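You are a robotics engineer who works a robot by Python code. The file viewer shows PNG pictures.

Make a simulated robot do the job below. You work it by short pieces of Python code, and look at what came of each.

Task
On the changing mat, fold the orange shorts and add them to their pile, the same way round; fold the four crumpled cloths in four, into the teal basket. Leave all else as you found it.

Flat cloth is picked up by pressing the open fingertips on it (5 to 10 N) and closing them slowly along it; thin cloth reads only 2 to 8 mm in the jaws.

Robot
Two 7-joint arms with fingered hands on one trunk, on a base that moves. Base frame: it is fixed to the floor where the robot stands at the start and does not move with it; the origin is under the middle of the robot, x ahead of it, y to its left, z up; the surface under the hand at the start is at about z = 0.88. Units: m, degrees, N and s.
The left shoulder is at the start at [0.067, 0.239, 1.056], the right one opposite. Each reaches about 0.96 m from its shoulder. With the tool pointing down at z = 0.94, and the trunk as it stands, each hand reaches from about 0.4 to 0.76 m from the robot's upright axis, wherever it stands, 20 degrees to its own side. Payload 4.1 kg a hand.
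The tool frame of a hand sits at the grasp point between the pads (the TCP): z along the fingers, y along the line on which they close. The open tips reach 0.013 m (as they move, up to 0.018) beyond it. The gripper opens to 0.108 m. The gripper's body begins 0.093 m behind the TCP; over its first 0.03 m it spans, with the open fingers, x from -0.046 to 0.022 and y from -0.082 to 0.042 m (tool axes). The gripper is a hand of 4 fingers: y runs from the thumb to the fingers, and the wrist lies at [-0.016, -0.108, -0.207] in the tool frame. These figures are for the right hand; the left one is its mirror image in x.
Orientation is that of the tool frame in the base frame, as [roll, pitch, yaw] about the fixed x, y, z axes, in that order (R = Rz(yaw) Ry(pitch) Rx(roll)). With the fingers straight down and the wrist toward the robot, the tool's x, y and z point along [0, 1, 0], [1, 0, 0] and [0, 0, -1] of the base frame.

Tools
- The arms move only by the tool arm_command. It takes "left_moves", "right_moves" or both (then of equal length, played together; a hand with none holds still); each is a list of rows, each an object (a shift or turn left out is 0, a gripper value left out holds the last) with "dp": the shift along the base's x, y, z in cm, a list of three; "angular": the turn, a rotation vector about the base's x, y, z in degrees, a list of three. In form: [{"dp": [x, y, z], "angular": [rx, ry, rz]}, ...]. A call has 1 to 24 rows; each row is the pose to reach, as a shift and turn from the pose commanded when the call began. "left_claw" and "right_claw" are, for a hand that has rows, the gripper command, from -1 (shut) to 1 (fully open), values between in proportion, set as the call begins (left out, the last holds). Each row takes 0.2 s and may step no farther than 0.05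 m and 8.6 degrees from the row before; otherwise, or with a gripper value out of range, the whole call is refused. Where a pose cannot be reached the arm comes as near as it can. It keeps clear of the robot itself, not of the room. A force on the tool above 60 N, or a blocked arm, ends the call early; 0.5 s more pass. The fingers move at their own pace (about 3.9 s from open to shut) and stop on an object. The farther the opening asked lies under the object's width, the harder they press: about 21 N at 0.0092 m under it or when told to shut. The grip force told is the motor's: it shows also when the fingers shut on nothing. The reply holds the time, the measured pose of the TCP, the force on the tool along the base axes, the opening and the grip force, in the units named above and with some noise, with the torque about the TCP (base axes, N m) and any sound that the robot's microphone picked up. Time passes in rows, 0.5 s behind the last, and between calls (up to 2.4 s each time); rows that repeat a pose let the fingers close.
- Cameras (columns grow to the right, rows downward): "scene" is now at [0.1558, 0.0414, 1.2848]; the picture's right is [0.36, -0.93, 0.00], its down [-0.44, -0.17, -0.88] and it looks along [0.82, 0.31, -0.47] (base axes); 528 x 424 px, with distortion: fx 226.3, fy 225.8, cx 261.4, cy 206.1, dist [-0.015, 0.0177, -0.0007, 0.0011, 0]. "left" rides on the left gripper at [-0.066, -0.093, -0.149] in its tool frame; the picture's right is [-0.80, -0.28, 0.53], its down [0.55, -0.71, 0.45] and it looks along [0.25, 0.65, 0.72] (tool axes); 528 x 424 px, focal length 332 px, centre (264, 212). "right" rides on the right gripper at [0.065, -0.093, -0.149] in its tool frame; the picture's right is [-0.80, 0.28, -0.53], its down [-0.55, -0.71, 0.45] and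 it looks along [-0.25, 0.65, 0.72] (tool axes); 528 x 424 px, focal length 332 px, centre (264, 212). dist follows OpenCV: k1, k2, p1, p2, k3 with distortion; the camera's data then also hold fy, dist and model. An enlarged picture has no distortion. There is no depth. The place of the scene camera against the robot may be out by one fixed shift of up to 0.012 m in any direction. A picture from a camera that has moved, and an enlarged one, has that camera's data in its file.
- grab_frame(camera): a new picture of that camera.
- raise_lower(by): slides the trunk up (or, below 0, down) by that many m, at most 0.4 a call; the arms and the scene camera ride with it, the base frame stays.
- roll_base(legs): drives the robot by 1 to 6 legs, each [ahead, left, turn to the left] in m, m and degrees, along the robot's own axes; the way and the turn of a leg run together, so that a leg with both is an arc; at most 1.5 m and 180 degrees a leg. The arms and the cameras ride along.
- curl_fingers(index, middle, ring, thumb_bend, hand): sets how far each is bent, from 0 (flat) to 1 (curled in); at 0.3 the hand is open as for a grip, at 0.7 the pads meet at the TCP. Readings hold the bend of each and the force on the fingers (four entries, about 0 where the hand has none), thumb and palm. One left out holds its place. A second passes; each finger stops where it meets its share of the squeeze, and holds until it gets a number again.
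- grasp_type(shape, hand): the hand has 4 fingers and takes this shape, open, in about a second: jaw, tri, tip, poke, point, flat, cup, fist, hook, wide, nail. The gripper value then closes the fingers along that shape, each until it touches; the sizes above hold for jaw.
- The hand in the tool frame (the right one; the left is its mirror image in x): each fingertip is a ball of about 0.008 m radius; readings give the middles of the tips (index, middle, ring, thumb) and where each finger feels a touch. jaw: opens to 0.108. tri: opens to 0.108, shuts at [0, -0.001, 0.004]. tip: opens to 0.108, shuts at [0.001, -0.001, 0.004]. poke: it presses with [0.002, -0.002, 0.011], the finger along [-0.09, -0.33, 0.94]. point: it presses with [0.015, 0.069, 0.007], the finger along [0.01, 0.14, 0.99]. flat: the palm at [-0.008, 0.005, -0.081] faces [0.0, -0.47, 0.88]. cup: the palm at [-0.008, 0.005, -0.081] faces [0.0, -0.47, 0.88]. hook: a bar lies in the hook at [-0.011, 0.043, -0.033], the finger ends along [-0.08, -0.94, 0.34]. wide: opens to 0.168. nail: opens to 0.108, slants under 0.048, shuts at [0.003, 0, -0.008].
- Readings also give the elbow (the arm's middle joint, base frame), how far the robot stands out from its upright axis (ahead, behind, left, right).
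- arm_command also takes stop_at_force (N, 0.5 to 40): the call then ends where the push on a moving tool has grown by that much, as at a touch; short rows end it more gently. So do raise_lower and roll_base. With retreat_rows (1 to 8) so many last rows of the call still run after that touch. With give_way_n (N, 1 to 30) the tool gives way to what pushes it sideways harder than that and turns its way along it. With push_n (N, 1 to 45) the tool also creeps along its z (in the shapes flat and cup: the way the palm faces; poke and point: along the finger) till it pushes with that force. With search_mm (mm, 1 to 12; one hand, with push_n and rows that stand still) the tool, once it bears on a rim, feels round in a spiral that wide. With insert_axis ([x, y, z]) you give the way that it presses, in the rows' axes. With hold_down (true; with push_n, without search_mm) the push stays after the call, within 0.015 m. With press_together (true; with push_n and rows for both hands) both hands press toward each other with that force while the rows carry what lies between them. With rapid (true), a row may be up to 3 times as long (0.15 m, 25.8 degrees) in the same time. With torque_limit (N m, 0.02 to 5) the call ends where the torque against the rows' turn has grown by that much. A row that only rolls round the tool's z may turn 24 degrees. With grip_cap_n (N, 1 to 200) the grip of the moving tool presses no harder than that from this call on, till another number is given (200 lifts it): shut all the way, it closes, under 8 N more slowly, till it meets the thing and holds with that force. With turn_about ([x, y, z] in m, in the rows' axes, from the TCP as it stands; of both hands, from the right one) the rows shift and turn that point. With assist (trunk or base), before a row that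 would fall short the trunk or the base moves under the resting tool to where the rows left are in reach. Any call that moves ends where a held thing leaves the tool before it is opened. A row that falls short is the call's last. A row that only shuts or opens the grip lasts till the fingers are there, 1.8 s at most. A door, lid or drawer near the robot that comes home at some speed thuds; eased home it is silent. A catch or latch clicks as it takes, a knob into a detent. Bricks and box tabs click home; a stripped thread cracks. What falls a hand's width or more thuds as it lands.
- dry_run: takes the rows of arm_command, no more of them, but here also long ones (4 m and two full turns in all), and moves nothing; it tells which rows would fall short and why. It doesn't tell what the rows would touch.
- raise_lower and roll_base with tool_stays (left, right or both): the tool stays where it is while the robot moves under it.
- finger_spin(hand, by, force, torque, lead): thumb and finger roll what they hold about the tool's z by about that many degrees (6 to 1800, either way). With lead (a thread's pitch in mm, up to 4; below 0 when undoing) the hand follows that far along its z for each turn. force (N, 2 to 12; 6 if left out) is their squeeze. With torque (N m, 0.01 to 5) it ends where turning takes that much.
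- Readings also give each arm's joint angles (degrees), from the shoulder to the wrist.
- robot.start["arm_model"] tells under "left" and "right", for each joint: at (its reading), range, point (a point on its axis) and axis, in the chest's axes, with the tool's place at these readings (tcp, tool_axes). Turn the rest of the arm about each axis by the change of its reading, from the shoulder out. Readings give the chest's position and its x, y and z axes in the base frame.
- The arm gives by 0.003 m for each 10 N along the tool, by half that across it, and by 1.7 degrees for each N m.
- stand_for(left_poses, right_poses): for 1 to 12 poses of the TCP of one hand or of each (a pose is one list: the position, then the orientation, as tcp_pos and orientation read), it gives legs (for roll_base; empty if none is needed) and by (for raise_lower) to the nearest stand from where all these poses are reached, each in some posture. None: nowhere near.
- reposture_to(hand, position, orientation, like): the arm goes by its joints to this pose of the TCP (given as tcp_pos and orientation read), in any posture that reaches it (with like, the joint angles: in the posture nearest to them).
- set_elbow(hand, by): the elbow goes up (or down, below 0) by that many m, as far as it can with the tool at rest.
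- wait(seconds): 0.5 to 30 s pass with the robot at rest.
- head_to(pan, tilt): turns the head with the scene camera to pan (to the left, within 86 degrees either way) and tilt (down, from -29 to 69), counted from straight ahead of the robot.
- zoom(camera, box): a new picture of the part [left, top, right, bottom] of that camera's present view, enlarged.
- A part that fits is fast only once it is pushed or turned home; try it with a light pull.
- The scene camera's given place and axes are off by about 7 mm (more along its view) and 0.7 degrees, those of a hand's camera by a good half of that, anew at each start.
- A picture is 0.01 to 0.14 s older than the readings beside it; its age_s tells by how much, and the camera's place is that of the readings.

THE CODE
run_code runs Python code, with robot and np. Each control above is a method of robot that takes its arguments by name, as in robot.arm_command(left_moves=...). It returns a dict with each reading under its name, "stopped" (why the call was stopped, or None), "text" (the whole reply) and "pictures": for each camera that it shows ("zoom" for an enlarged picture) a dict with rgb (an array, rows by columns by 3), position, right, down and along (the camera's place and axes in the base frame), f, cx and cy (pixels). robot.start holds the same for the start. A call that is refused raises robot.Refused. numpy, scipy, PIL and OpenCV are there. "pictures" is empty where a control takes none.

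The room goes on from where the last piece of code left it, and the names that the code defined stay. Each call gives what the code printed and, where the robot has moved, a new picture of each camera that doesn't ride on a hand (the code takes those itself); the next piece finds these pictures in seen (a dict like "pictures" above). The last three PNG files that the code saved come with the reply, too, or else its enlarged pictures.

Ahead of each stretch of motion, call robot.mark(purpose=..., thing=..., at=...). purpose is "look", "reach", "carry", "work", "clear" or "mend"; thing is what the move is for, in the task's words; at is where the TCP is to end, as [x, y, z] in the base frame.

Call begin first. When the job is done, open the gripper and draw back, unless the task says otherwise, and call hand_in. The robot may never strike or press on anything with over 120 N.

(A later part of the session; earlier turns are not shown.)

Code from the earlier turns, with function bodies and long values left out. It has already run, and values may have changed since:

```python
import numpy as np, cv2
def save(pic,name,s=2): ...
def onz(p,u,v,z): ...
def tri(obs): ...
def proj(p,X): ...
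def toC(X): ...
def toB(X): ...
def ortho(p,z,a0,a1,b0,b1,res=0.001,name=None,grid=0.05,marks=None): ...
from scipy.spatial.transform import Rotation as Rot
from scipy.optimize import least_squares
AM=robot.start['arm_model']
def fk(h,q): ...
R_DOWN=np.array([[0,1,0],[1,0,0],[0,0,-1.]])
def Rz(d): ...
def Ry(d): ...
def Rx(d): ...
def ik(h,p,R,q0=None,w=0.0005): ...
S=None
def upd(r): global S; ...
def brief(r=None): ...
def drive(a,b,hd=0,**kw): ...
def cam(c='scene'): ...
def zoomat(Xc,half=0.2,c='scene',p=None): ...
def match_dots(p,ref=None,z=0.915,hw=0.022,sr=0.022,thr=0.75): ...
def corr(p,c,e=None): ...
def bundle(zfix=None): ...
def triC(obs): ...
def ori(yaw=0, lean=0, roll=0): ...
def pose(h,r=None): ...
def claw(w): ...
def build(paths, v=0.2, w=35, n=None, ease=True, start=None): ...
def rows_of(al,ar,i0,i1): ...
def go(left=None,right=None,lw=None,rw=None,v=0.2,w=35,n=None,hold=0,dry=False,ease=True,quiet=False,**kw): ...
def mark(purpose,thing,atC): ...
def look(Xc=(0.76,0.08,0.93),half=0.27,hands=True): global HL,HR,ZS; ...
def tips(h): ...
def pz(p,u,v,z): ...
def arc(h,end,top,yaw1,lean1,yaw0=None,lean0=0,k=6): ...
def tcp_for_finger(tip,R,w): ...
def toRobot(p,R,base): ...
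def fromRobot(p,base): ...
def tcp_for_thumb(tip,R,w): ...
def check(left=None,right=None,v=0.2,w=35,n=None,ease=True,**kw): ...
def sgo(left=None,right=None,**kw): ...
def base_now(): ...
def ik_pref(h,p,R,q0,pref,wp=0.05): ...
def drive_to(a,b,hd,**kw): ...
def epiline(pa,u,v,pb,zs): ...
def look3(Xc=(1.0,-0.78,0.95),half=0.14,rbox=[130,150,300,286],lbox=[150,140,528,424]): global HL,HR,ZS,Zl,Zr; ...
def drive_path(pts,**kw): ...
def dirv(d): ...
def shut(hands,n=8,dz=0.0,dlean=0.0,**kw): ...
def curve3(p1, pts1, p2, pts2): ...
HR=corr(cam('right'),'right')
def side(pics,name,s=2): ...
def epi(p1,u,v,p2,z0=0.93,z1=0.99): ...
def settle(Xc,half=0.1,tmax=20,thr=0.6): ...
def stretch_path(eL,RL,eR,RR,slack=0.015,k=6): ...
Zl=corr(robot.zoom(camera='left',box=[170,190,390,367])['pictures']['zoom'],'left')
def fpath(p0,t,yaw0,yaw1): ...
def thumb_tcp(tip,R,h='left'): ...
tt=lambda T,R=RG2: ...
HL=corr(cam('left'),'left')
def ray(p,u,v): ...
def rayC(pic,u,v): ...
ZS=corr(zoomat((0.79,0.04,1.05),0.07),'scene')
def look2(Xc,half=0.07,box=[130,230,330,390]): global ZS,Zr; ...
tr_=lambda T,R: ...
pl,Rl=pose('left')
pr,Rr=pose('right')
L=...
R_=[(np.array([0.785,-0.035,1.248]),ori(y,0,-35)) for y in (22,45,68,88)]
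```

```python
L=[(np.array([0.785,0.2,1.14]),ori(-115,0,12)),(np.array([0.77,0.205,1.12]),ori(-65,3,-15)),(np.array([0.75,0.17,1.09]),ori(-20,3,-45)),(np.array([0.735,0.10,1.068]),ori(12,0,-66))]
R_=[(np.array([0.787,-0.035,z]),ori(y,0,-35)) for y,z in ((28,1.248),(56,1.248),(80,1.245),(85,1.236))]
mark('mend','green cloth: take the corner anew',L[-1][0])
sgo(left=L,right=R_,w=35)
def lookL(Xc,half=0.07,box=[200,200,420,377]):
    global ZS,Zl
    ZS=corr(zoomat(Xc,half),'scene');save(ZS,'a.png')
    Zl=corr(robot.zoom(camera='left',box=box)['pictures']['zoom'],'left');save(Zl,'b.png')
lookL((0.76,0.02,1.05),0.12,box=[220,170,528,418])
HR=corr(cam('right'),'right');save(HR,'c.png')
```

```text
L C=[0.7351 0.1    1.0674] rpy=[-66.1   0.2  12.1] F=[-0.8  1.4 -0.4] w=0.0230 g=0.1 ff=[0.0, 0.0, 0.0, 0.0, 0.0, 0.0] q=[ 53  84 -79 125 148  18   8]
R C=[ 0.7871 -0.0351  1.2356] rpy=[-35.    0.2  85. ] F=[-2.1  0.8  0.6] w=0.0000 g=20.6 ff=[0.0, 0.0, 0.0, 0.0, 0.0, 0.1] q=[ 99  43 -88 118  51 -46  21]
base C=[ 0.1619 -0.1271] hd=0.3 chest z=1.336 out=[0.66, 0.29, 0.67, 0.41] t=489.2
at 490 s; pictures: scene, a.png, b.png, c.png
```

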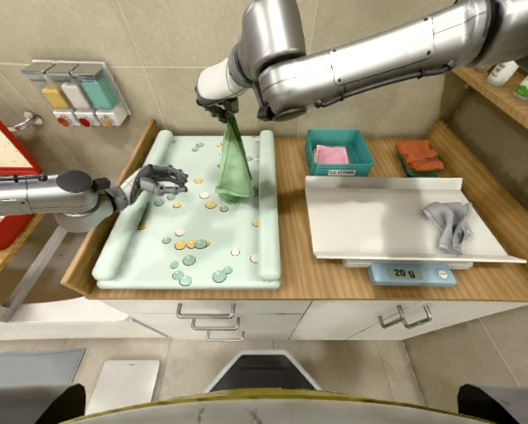

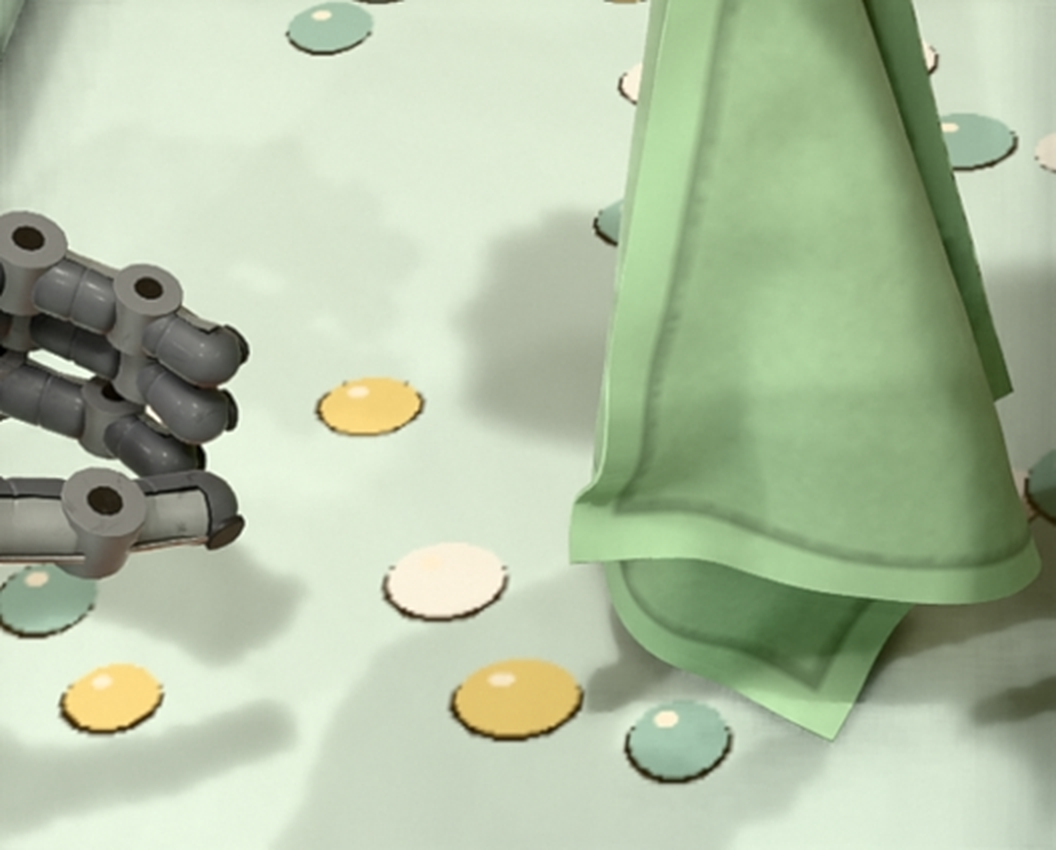

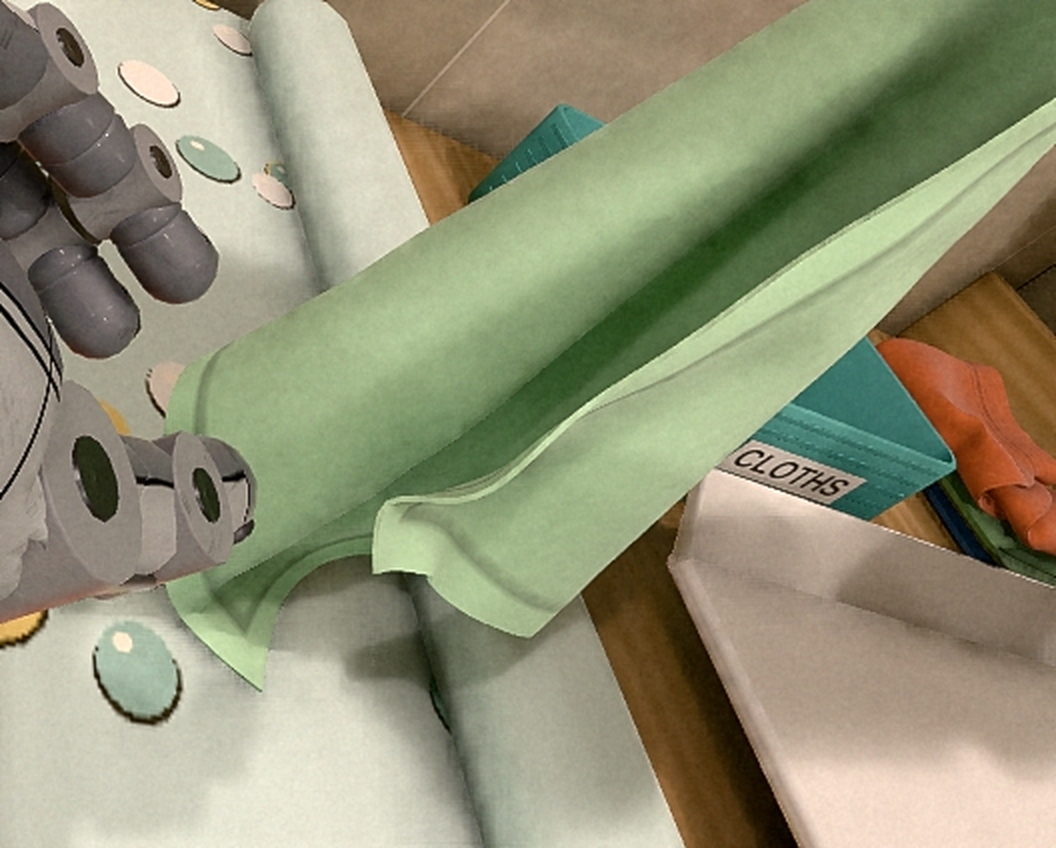

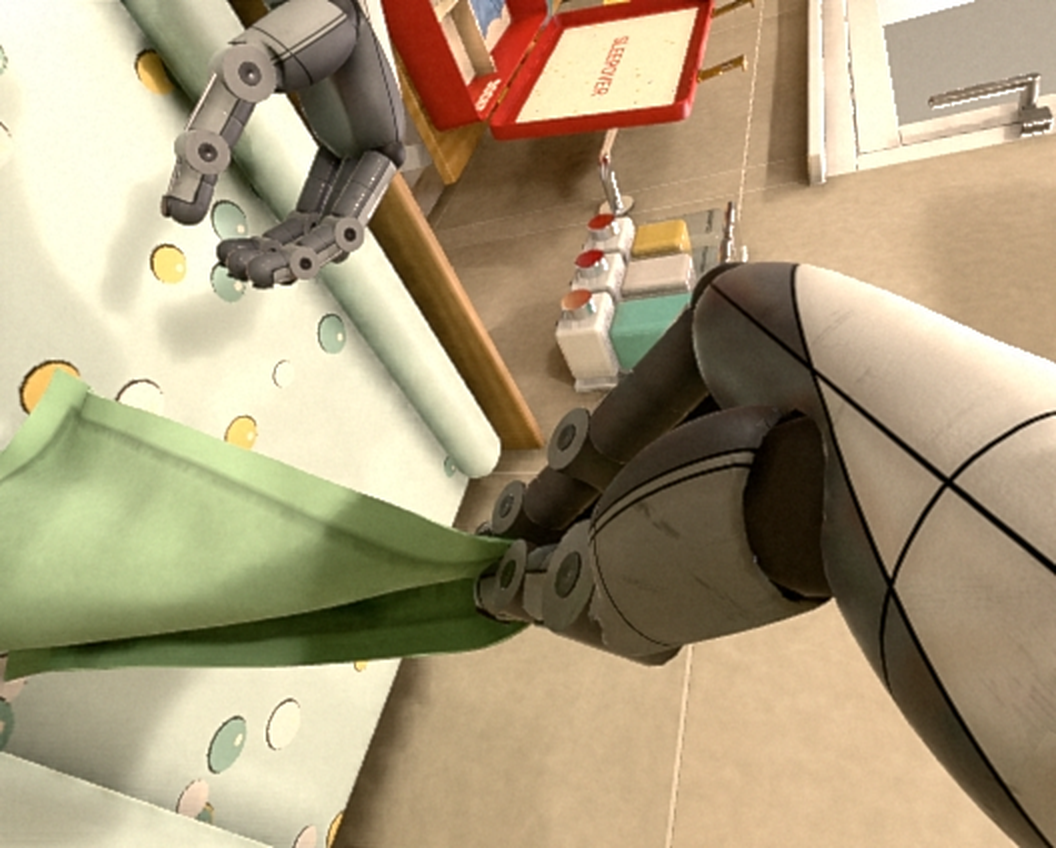

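```python
settle((0.75,0.0,1.03),0.04,tmax=1.4)
lookL((0.76,0.02,1.05),0.12,box=[220,170,528,418])
HR=corr(cam('right'),'right')
```

```text
1.41 0.13 t 491.1
at 491 s; pictures: scene, a.png, b.png
```

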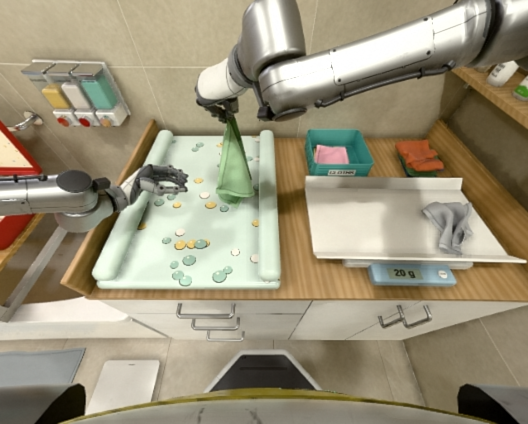

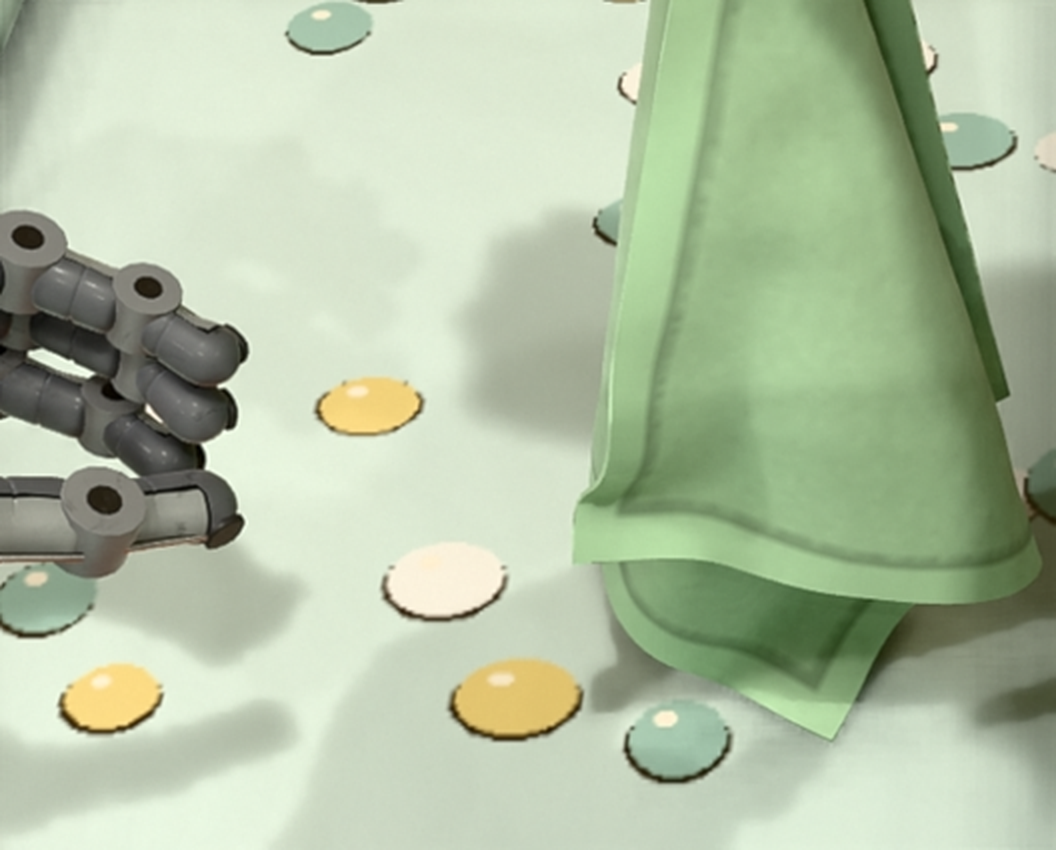

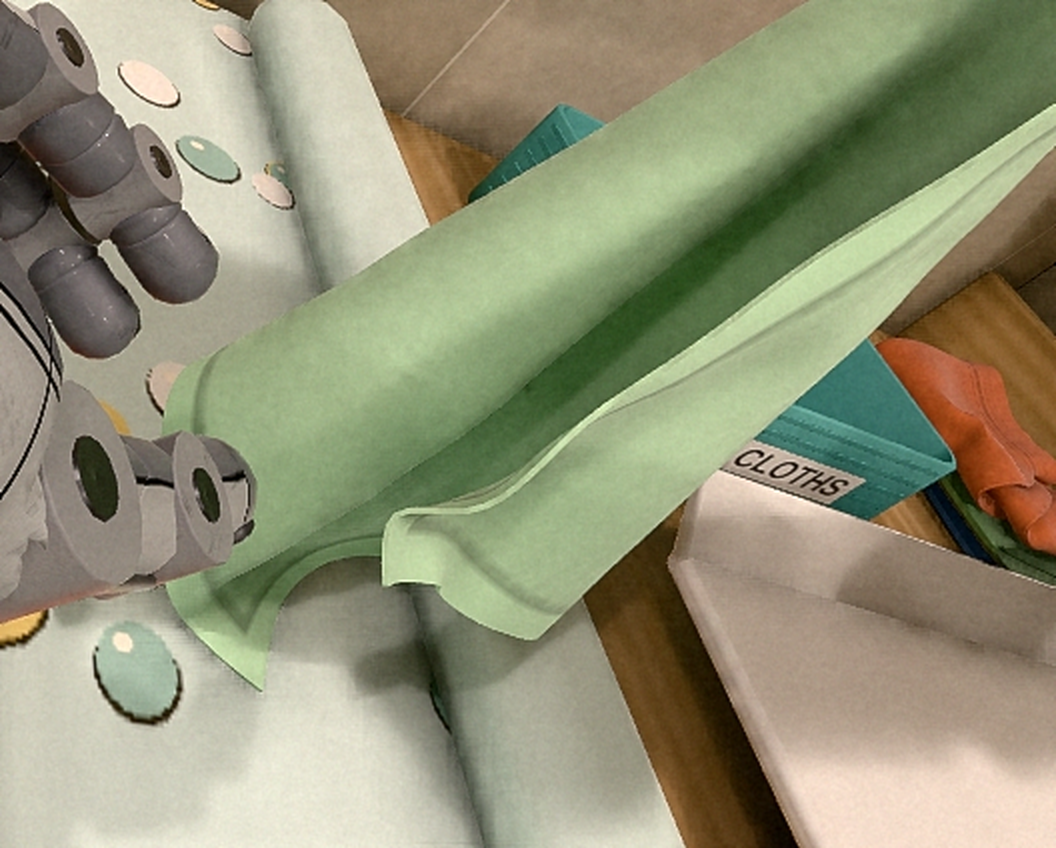

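```python
cA=triC([(ZS,574,563),(Zl,383,586)]);print(cA,np.linalg.norm(cA[0]-pose('right')[0]))
print('kink',triC([(ZS,578,505),(Zl,388,520)]))
print('hem corner',triC([(ZS,618,515),(Zl,435,532)]))
print('side edge');curve3(ZS,[(603,475),(612,400),(622,300),(640,150)],Zl,[(395,512),(470,505),(520,478),(570,432),(620,395),(750,303),(900,200)])
print('low edge');curve3(ZS,[(620,563),(680,558),(760,570),(850,595)],Zl,[(383,586),(410,582),(440,586),(450,602),(490,627),(535,640)]);
print('behind',curve3(ZS,[(606,575),(625,630)],Zl,[(200,358),(170,395),(163,430),(165,590),(200,645)]))
```

```text
(array([0.7353, 0.0165, 1.0237]), array([0.0001, 0.0001])) 0.2242643519222663
kink (array([0.7479, 0.016 , 1.0304]), array([0.0004, 0.0004]))
hem corner (array([0.7446, 0.0055, 1.0323]), array([0.0009, 0.0009]))
side edge
(603, 475) [466. 505.] (array([0.7446, 0.0073, 1.0451]), array([0., 0.]))
(612, 400) [556. 444.] (array([0.7464, 0.0018, 1.0686]), array([0., 0.]))
(622, 300) [669. 361.] (array([ 0.7499, -0.0042,  1.0967]), array([0.0001, 0.0001]))
(640, 150) [852. 233.] (array([ 0.7538, -0.0134,  1.1367]), array([0.0001, 0.0001]))
low edge
(620, 563) [396. 584.] (array([0.7403, 0.0067, 1.0182]), array([0., 0.]))
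(680, 558) [434. 585.] (array([ 0.7434, -0.0075,  1.0165]), array([0., 0.]))
(760, 570) [415. 583.] (array([ 0.7574, -0.0239,  0.9961]), array([0., 0.]))
(850, 595) [489. 626.] (array([ 0.7498, -0.0474,  0.9953]), array([0., 0.]))
(606, 575) [164. 512.] (array([0.7886, 0.0251, 0.9581]), array([0., 0.]))
(625, 630) [165. 570.] (array([0.7776, 0.0201, 0.9478]), array([0., 0.]))
behind [[0.7886 0.0251 0.9581]
 [0.7776 0.0201 0.9478]]
at 491 s; pictures: none, as the robot has not moved
```

```python
RL=ori(0,0,-68)
g=np.array([0.744,-0.001,1.037])
mark('mend','green cloth: take the corner anew',g)
sgo(left=[(g-RL[:,2]*0.045,RL),(g,RL)],v=0.06)
lookL((0.75,0.01,1.04),0.07,box=[200,200,380,345])
print(tips('left').round(4))
```

```text
L C=[ 0.7438 -0.0011  1.0371] rpy=[-68.   -0.1   0.3] F=[-1.5  2.1  0.6] w=0.0230 g=0.1 ff=[0.1, 0.0, 0.1, 0.0, 0.0, 0.0] q=[ 55  70 -81 118 143  14   8]
R C=[ 0.787  -0.0345  1.236 ] rpy=[-35.    0.2  85. ] F=[-2.5  0.7  0.2] w=0.0000 g=21.0 ff=[0.0, 0.1, 0.0, 0.0, 0.1, 0.0] q=[ 99  43 -88 118  51 -46  21]
base C=[ 0.1619 -0.1271] hd=0.3 chest z=1.336 out=[0.66, 0.29, 0.63, 0.41] t=493.6
[[ 0.7636 -0.0079  1.044 ]
 [ 0.7641 -0.0019  1.0274]
 [ 0.7635  0.0088  1.0107]
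 [ 0.7239 -0.0041  1.0342]]
at 494 s; pictures: scene, a.png, b.png
```

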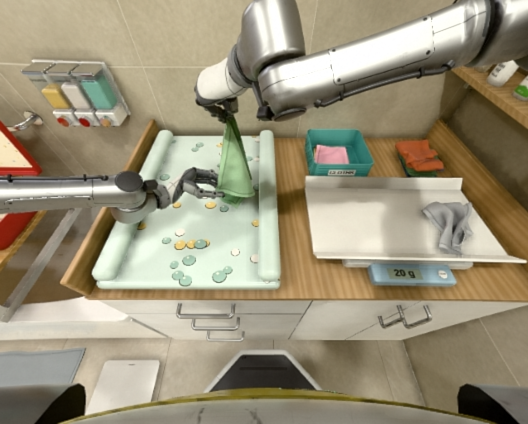

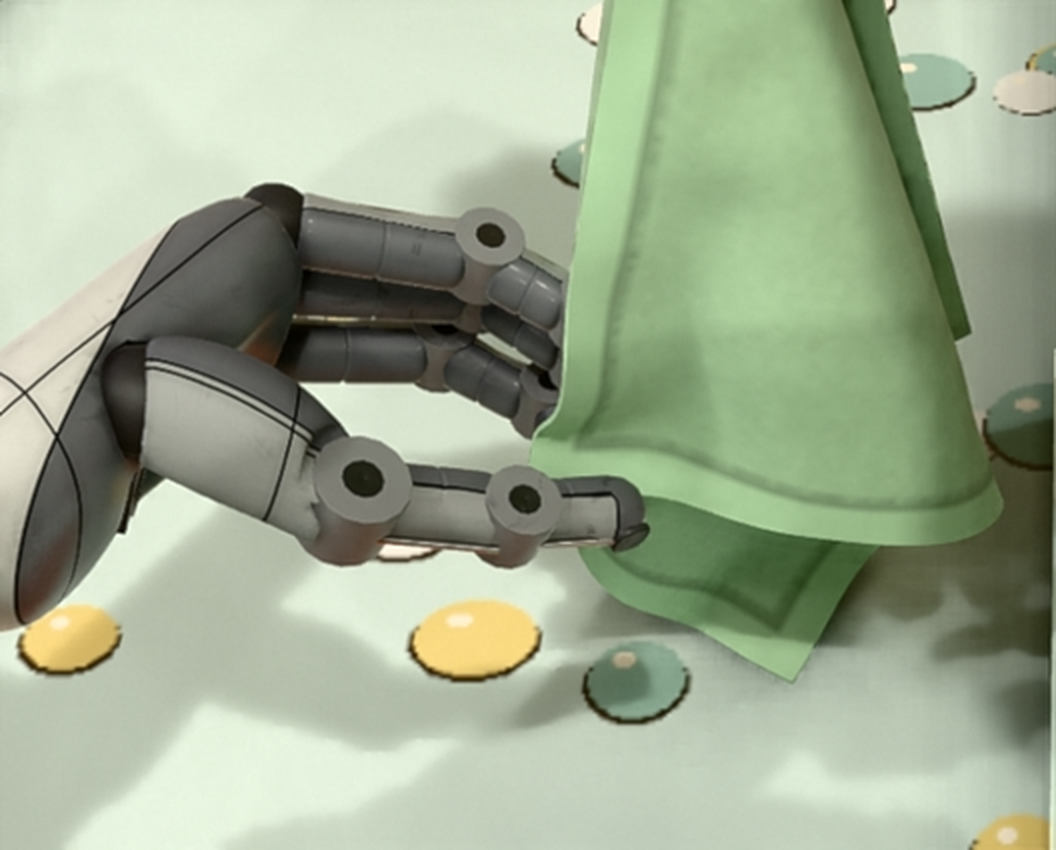

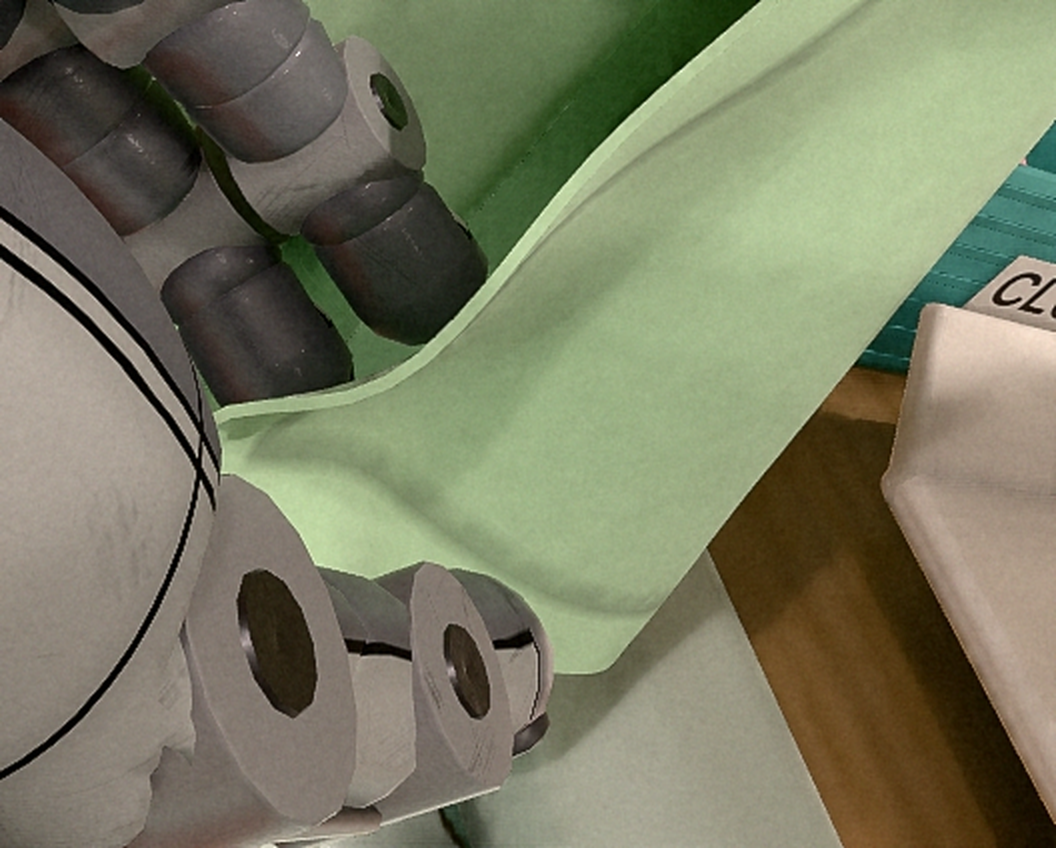

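```python
shut(['left'],7,dz=0.002)
lookL((0.75,0.01,1.04),0.07,box=[200,200,380,345])
D=np.linalg.norm(pose('left')[0]-pose('right')[0]);print(D)
L,R_=stretch_path([0.71,0.170,1.18],ori(-5,20,-8),np.array([0.71,-0.028,1.18]),ori(8,18,-4))
print(check(L,R_,v=0.12))
```

```text
L C=[ 0.744  -0.0007  1.0389] rpy=[-68.   -0.1  -0.1] F=[-0.8  1.7  0.6] w=0.0000 g=21.8 ff=[0.0, 0.0, 0.0, 0.0, 0.1, 0.0] q=[ 55  70 -80 118 143  13   8]
R C=[ 0.7871 -0.0346  1.2359] rpy=[-35.    0.2  85. ] F=[-2.5  0.7  0.2] w=0.0000 g=21.4 ff=[0.1, 0.0, 0.0, 0.0, 0.1, 0.0] q=[ 99  43 -88 118  51 -46  21]
base C=[ 0.1619 -0.1271] hd=0.3 chest z=1.336 out=[0.66, 0.29, 0.63, 0.41] t=495.6
0.20448288436932818
hold distance 0.204 -> 0.198
DRY 13 rows: left hand would fall short: row 9, 10, 11, 12, 13 (row 9: joint 3, 5 at its end (1 is at the shoulder); short by 0.01 m and 3.0 degrees; another posture of the arm reaches the last pose; with assist the robot looks for a place from which the rows are in reach)
False
at 498 s; pictures: scene, a.png, b.png
```

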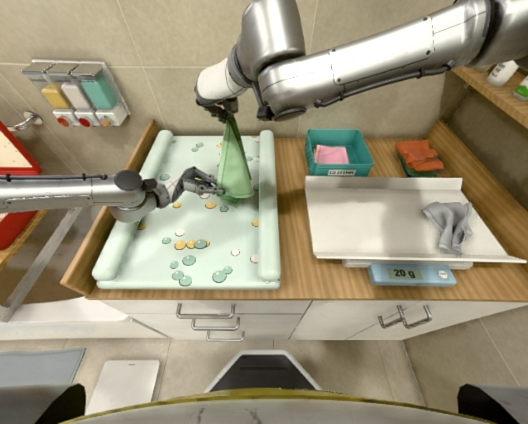

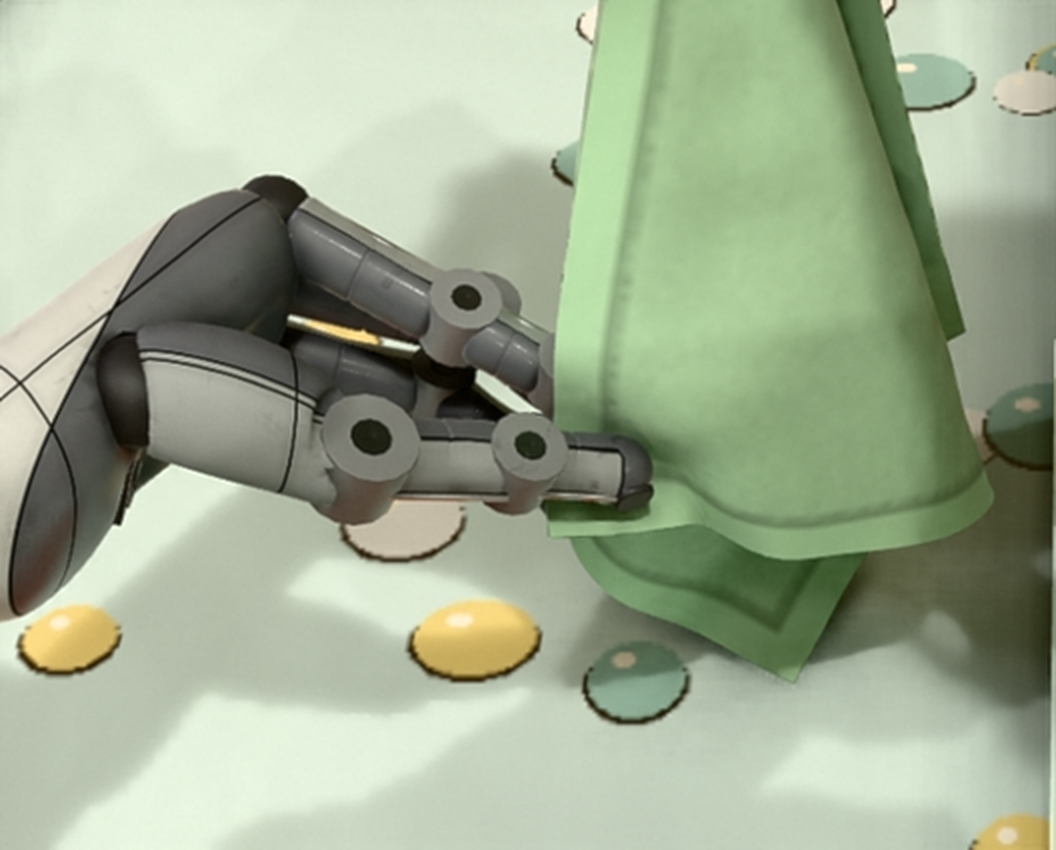

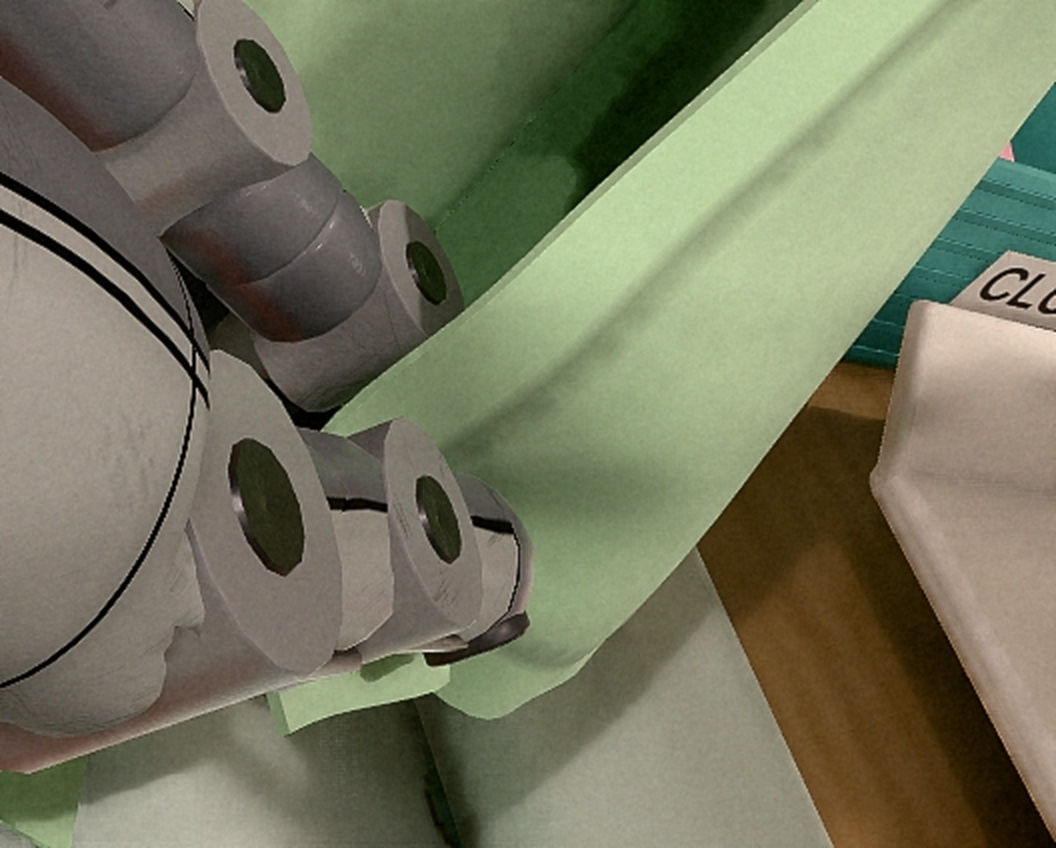

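```python
B=base_now()
def ik_fix(h,p,R,q0,j,val):
    m=AM[h];rg=np.array(m['range']);pp0,R0=toRobot(p,R,B)
    def f(q):
        pp,RR,_=fk(h,q)
        return np.r_[(pp-pp0)*10,Rot.from_matrix(RR@R0.T).as_rotvec()*2,(q[j]-val)*0.02]
    s=least_squares(f,np.array(q0,float),max_nfev=100)
    pts=fk(h,s.x)[2]
    return s.x,np.linalg.norm(s.fun),pts[3]+[B[0],B[1],B[3]]
q=np.array(S['left_joint angles'],float)
print(q,ik_fix('left',*pose('left'),q,0,q[0]))
poses=[pose('left')]+L[1::2]+[(np.array([0.80,0.17,1.08]),ori(-5,14,-8)),(np.array([0.938,0.17,0.967]),ori(-5,10,-8)),(np.array([0.737,0.167,0.939]),ori(-1,28,-5))]
for q1 in (-20,0,20,55,90,120):
    qq=q.copy();print('q1',q1)
    for p,R in poses:
        qq,e,el=ik_fix('left',p,R,qq,0,q1);print('   ',qq.round(),round(e,3),el.round(2))
```

```text
[ 55.4  69.6 -80.4 118.4 142.7  12.7   8.1] (array([ 55.4   ,  69.0329, -81.1311, 117.8363, 140.4723,  12.8564,
        10.3951]), np.float64(1.2885525282109273e-07), array([0.469 , 0.4224, 1.2924]))
q1 -20
    [  4.  17.  -6. 121.  58. -55.  44.] 0.509 [0.29 0.22 0.97]
    [  3.  33.  -7. 131.  49. -56.  49.] 0.513 [0.29 0.32 1.02]
    [  3.  52.  -9. 139.  39. -55.  55.] 0.531 [0.28 0.41 1.1 ]
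    [  0.  79. -11. 143.  27. -47.  68.] 0.544 [0.26 0.49 1.26]
    [ 12.  38. -10. 125.  27. -67.  32.] 0.711 [0.34 0.34 1.05]
    [ 24.  23. -10.  91.  23. -55.  16.] 0.956 [0.43 0.24 1.03]
    [ -8.  17. -10. 120.   2. -43.  19.] 0.266 [0.21 0.22 0.97]
q1 0
    [  6.  18.  -5. 120.  60. -58.  44.] 0.139 [0.31 0.23 0.98]
    [  7.  33.  -7. 130.  51. -60.  49.] 0.148 [0.31 0.32 1.02]
    [  8.  49.  -9. 138.  42. -63.  54.] 0.18 [0.31 0.4  1.09]
    [  9.  66. -11. 144.  33. -64.  57.] 0.234 [0.31 0.46 1.18]
    [ 16.  37. -10. 124.  29. -73.  31.] 0.349 [0.37 0.33 1.05]
    [ 27.  23. -10.  89.  25. -58.  15.] 0.587 [0.45 0.24 1.04]
    [ -0. -11.  13. 122.  14. -59. -20.] 0.0 [0.27 0.05 0.96]
q1 20
    [ 20.  55. -45. 118.  44. -15.  85.] 0.0 [0.37 0.41 1.13]
    [ 20.  68. -43. 127.  31. -25.  90.] 0.0 [0.35 0.45 1.2 ]
    [ 20.  78. -37. 136.  29. -39.  85.] 0.0 [0.33 0.48 1.26]
    [ 20.  83. -29. 143.  29. -56.  75.] 0.0 [0.33 0.49 1.3 ]
    [ 20.  45. -17. 123.  32. -71.  40.] 0.0 [0.39 0.37 1.09]
    [ 30.  23. -10.  85.  26. -61.  14.] 0.22 [0.46 0.24 1.05]
    [ 20. -31.  45. 123.  16. -72. -51.] 0.0 [ 0.36 -0.07  1.02]
q1 55
    [ 55.  69. -80. 118. 141.  12.   9.] 0.0 [0.47 0.42 1.29]
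    [ 55.  81. -74. 113. 232.   6. -92.] 0.0 [0.42 0.46 1.34]
    [  55.   90.  -64.  122.  232.   24. -102.] 0.0 [0.37 0.47 1.39]
    [  55.   96.  -53.  130.  231.   42. -111.] 0.0 [0.34 0.48 1.42]
    [  55.   79.  -61.  109.  231.   38. -122.] 0.0 [0.43 0.45 1.34]
    [  55.   56.  -64.   67.  250.   29. -155.] 0.0 [0.52 0.37 1.25]
    [ 55.  72. -91. 124. 164.  57. -65.] 0.0 [0.45 0.43 1.3 ]
q1 90
    [  90.   57. -134.  120.  117.   46.   48.] 0.0 [0.56 0.33 1.41]
    [  90.   77. -116.  127.  152.   23.   -2.] 0.0 [0.47 0.41 1.44]
    [  90.   90. -104.  126.  209.   21.  -72.] 0.0 [0.4  0.45 1.46]
    [  90.   98.  -93.  131.  224.   37. -100.] 0.0 [0.35 0.46 1.47]
    [  90.   79. -105.  110.  219.   28.  -94.] 0.0 [0.46 0.42 1.45]
    [  90.   50. -130.   66.  254.    0. -114.] 0.002 [0.59 0.29 1.39]
    [  90.   49. -163.  113.  328.  -76. -185.] 0.0 [0.59 0.3  1.39]
q1 120
    [ 107.   19. -173.  120.  129.   86.   72.] 0.285 [0.63 0.09 1.45]
    [ 116.   34. -173.  129.  129.   71.   50.] 0.078 [0.6  0.16 1.53]
    [ 120.   77. -143.  133.  169.   29.  -21.] 0.0 [0.45 0.39 1.54]
    [ 120.   93. -127.  132.  214.   34.  -86.] 0.0 [0.36 0.44 1.52]
    [ 120.   56. -151.  118.  175.   32.  -25.] 0.0 [0.53 0.28 1.56]
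    [ 105.   22. -172.   86.  148.   32.   33.] 0.323 [0.63 0.11 1.44]
    [ 101.   19. -169.  122.  174.   83.    8.] 0.413 [0.64 0.1  1.41]
at 498 s; pictures: none, as the robot has not moved
```

```python
L0,R_=stretch_path([0.71,0.170,1.18],ori(-5,20,-8),np.array([0.71,-0.028,1.18]),ori(8,18,-4))
def pert(L0,rv,prof=(0.7,1,0.8,0.5,0.2,0)):
    return [(p,Rot.from_rotvec(np.radians(rv)*k).as_matrix()@R) for (p,R),k in zip(L0,prof)]
import io,contextlib
for rv in [(0,0,8),(0,0,-8),(0,8,0),(0,-8,0),(8,0,0),(-8,0,0),(0,0,15),(0,0,-15),(0,15,0),(0,-15,0),(15,0,0),(-15,0,0)]:
    Lp=pert(L0,np.array(rv,float))
    with contextlib.redirect_stdout(io.StringIO()) as f: ok=check(Lp,R_,v=0.1,w=28)
    # own IK with the elbow joint kept
    qq=np.array(S['left_joint angles'],float);bs=[]
    for p,R in Lp[:3]:
        qq,e,_=ik_fix('left',p,R,qq,0,55);bs.append((round(qq[5]*np.cos(np.radians(qq[4]))),round(qq[5]*np.sin(np.radians(qq[4])))))
    print(rv,ok,bs,f.getvalue()[:130].strip())
```

```text
hold distance 0.204 -> 0.198
(0, 0, 8) False [(-16, 0), (-21, -8), (-21, -14)] DRY 16 rows: left hand would fall short: row 10, 11, 12, 13, 14, 15, 16 (row 10: joint 3, 5 at its end (1 is at the shoulder); sho
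(0, 0, -8) False [(0, 0), (0, 0), (1, -1)] DRY 16 rows: left hand would fall short: row 12, 13, 14, 15, 16 (row 12: joint 3, 5 at its end (1 is at the shoulder); short by 0.
(0, 8, 0) False [(0, 0), (1, -6), (-4, -16)] DRY 16 rows: left hand would fall short: row 10, 11, 12, 13, 14, 15, 16 (row 10: joint 3, 5 at its end (1 is at the shoulder); sho
(0, -8, 0) False [(-13, 5), (-16, 1), (-17, -7)] DRY 16 rows: left hand would fall short: row 12, 13, 14, 15, 16 (row 12: joint 3, 5 at its end (1 is at the shoulder); short by 0.
(8, 0, 0) False [(-2, -4), (-10, -14), (-14, -19)] DRY 16 rows: left hand would fall short: row 10, 11, 12, 13, 14, 15, 16 (row 10: joint 3, 5 at its end (1 is at the shoulder); sho
(-8, 0, 0) False [(-10, 6), (-7, 0), (-5, -6)] DRY 16 rows: left hand would fall short: row 12, 13, 14, 15, 16 (row 12: joint 3, 5 at its end (1 is at the shoulder); short by 0.
(0, 0, 15) False [(-24, 1), (-33, -8), (-31, -16)] DRY 16 rows: left hand would fall short: row 10, 11, 12, 13, 14, 15, 16 (row 10: joint 3, 5 at its end (1 is at the shoulder); sho
(0, 0, -15) False [(0, 0), (0, 0), (0, 0)] DRY 16 rows: left hand would fall short: row 12, 13, 14, 15, 16 (row 12: joint 3, 5 at its end (1 is at the shoulder); short by 0.
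(0, 15, 0) False [(0, 0), (4, -13), (-1, -21)] DRY 16 rows: left hand would fall short: row 10, 11, 12, 13, 14, 15, 16 (row 10: joint 3, 5 at its end (1 is at the shoulder); sho
(0, -15, 0) False [(-16, 12), (-21, 11), (-23, 0)] DRY 16 rows: left hand would fall short: row 12, 13, 14, 15, 16 (row 12: joint 3, 5 at its end (1 is at the shoulder); short by 0.
(15, 0, 0) False [(-6, -9), (-16, -21), (-19, -25)] DRY 17 rows: left hand would fall short: row 10, 11, 12, 13, 14, 15, 16, 17 (row 10: joint 3, 5 at its end (1 is at the shoulder);
(-15, 0, 0) False [(-9, 15), (-11, 11), (-6, -2)] DRY 16 rows: left hand would fall short: row 12, 13, 14, 15, 16 (row 12: joint 3, 5 at its end (1 is at the shoulder); short by 0.
at 502 s; pictures: scene
```

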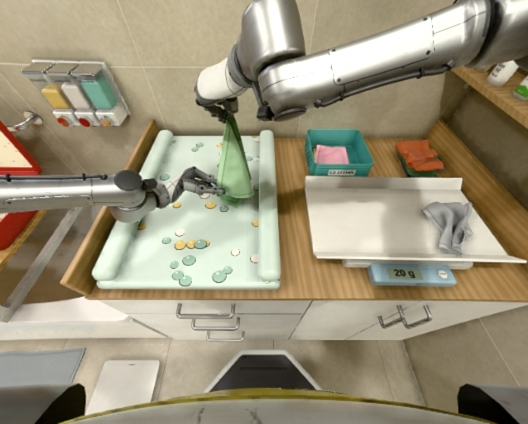

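```python
def fromRobot(p,R,base=None):
    a0,b0,th,cz=base or B
    return Rz(th)@p+[a0,b0,cz],Rz(th)@R
def pos_ik(h,p,qref,fix=(4,5,6)):
    pp0,_=toRobot(p,np.eye(3),B);free=[i for i in range(7) if i not in fix]
    def f(x):
        q=qref.copy();q[free]=x
        return np.r_[(fk(h,q)[0]-pp0)*10,0.002*(x-qref[free])]
    s=least_squares(f,qref[free]);q=qref.copy();q[free]=s.x;return q
q0=np.array(S['left_joint angles'],float)
print(np.round(fromRobot(*fk('left',q0)[:2])[0]-pose('left')[0],4))
Lp=[];qq=q0.copy()
for (p,R),(q5,q6,q7) in zip(L0[:5],[(141,-2,9),(135,-14,12),(110,-20,30),(85,-26,48),(66,-34,60)]):
    qq[4:]=q5,q6,q7;qq=pos_ik('left',p,qq);pp,RR=fromRobot(*fk('left',qq)[:2])
    Lp.append((p,RR));e=Rot.from_matrix(RR@R_DOWN.T).as_euler('xyz',degrees=True)
    print(qq.round(),(pp-p).round(3),e.round(),np.degrees(Rot.from_matrix(RR@R.T).magnitude()).round())
Lp.append(L0[-1])
print(check(Lp,R_,v=0.1,w=28))
```

```text
[-0.0015  0.0004  0.0053]
[ 57.  74. -78. 116. 141.  -2.   9.] [-0. -0. -0.] [-63.   1.  -8.] 11.0
[ 59.  79. -76. 115. 135. -14.  12.] [ 0. -0. -0.] [-56.   2. -14.] 19.0
[ 61.  84. -75. 121. 110. -20.  30.] [ 0. -0. -0.] [-45.   2. -18.] 23.0
[ 62.  88. -74. 127.  85. -26.  48.] [ 0. -0. -0.] [-31.   0. -17.] 22.0
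[ 63.  92. -73. 134.  66. -34.  60.] [ 0. -0. -0.] [-18.  -2. -16.] 20.0
True
at 505 s; pictures: scene
```

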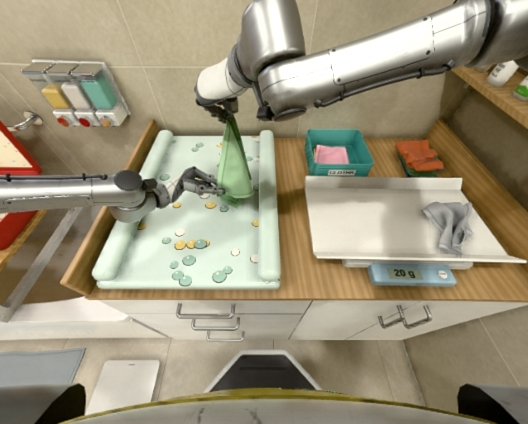

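```python
mark('work','green cloth: spread the edge',Lp[-1][0])
go(left=Lp,right=R_,v=0.1,w=28)
look((0.72,0.07,1.06),0.22)
```

```text
L C=[0.71   0.1696 1.1798] rpy=[ -7.8 -20.1  -4.8] F=[-1.1  1.1 -0.4] w=0.0000 g=21.2 ff=[0.1, 0.0, 0.1, 0.1, 0.0, 0.0] q=[  81   99 -105  142    6  -41  106]
R C=[ 0.7095 -0.0277  1.1798] rpy=[ -4.1 -18.2   8.1] F=[-1.9  0.7  0.1] w=0.0000 g=21.3 ff=[0.0, 0.0, 0.1, 0.1, 0.0, 0.0] q=[  85   24  -82  126   31 -106  105]
base C=[ 0.1619 -0.1271] hd=0.3 chest z=1.335 out=[0.59, 0.29, 0.68, 0.33] t=509.2
at 510 s; pictures: scene, a.png, b.png, c.png
```

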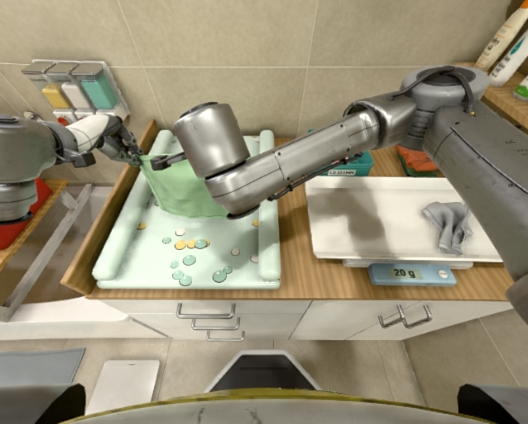

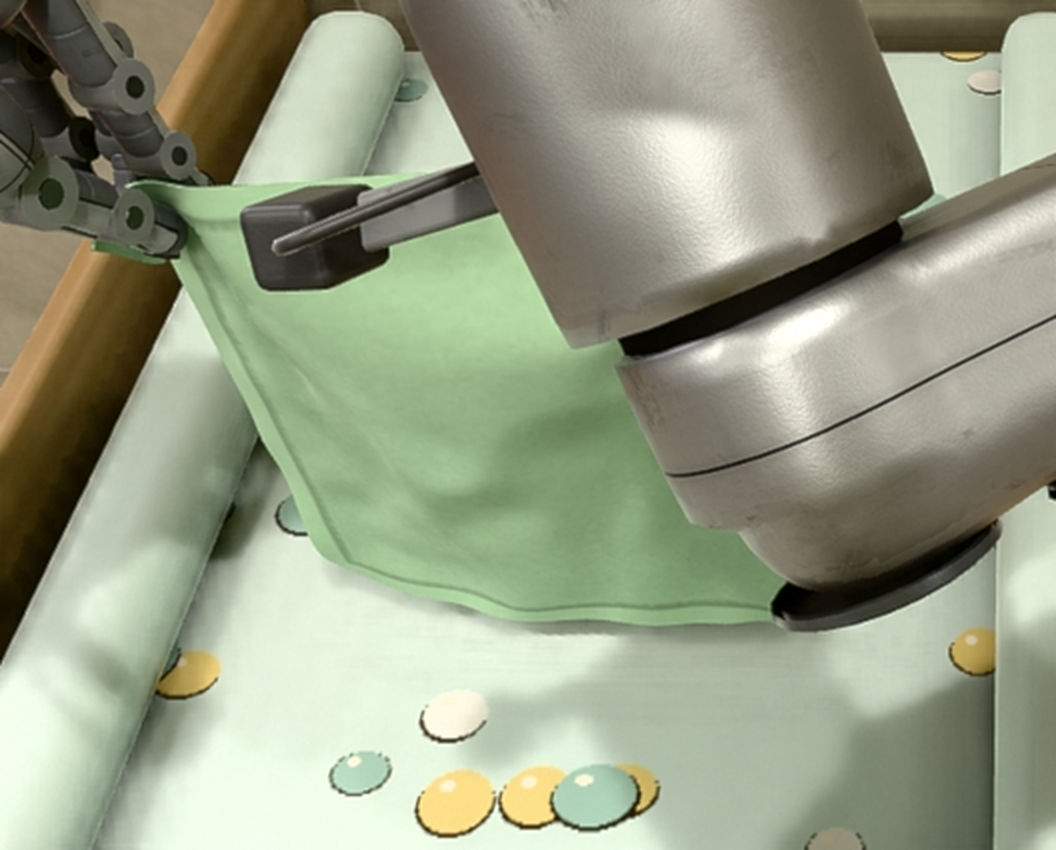

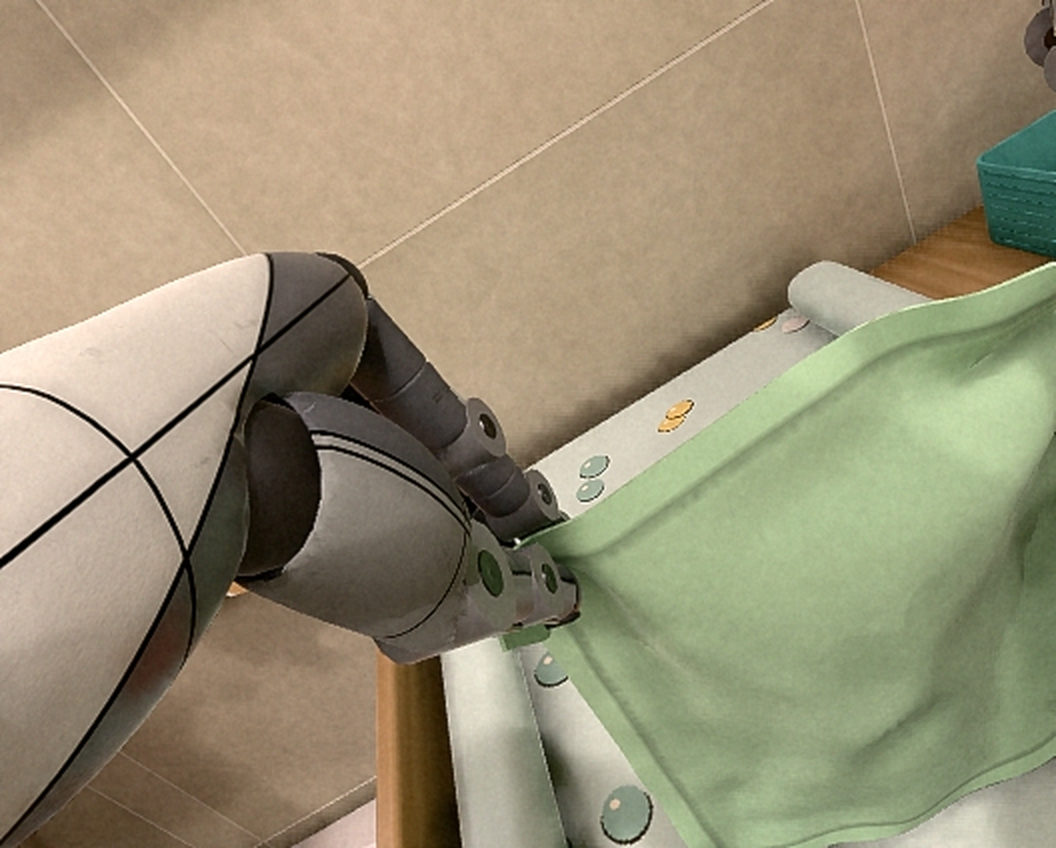

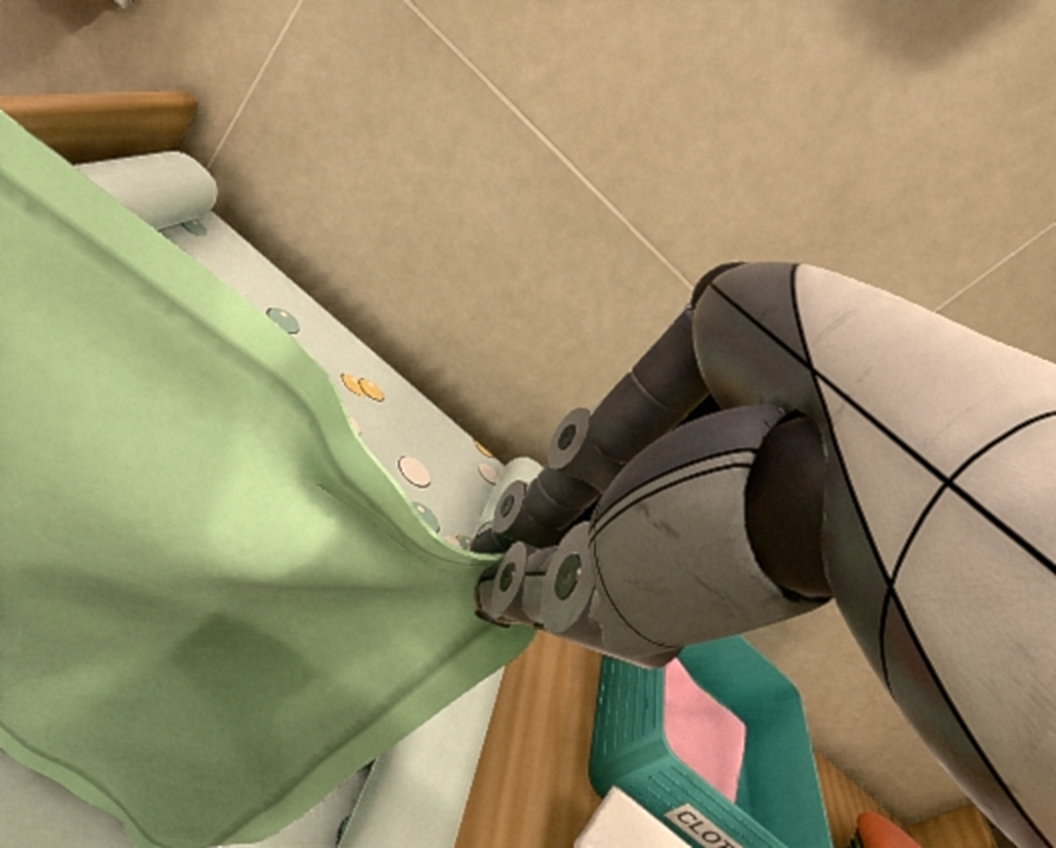

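```python
wp=[(0.722,1.148),(0.76,1.122),(0.815,1.078),(0.888,1.012),(0.945,0.967)]
ls=[18,16,14,10,10]
L=[((a,0.172,z),ori(-5,l,-8)) for (a,z),l in zip(wp,ls)]
R_=[((a,-0.032,z),ori(8,l,-2)) for (a,z),l in zip(wp,ls)]
mark('work','green cloth: lay it flat',R_[-1][0])
sgo(left=L,right=R_,v=0.1)
look((0.82,0.07,0.93),0.22)
```

```text
L C=[0.9445 0.1717 0.9673] rpy=[-8.  -9.9 -5.1] F=[-0.2  1.9 -0.4] w=0.0000 g=20.4 ff=[0.0, 0.0, 0.1, 0.0, 0.0, 0.0] q=[  72   59 -106   82   17  -17  103]
R C=[ 0.9457 -0.033   0.9675] rpy=[ -2.2 -10.1   7.9] F=[-2.5  0.5  1.8] w=0.0000 g=21.3 ff=[0.1, 0.0, 0.0, 0.0, 0.1, 0.0] q=[ 74  14 -90  67  29 -56  87]
base C=[ 0.1619 -0.1271] hd=0.3 chest z=1.334 out=[0.83, 0.29, 0.57, 0.31] t=514.6
at 515 s; pictures: scene, a.png, b.png, c.png
```

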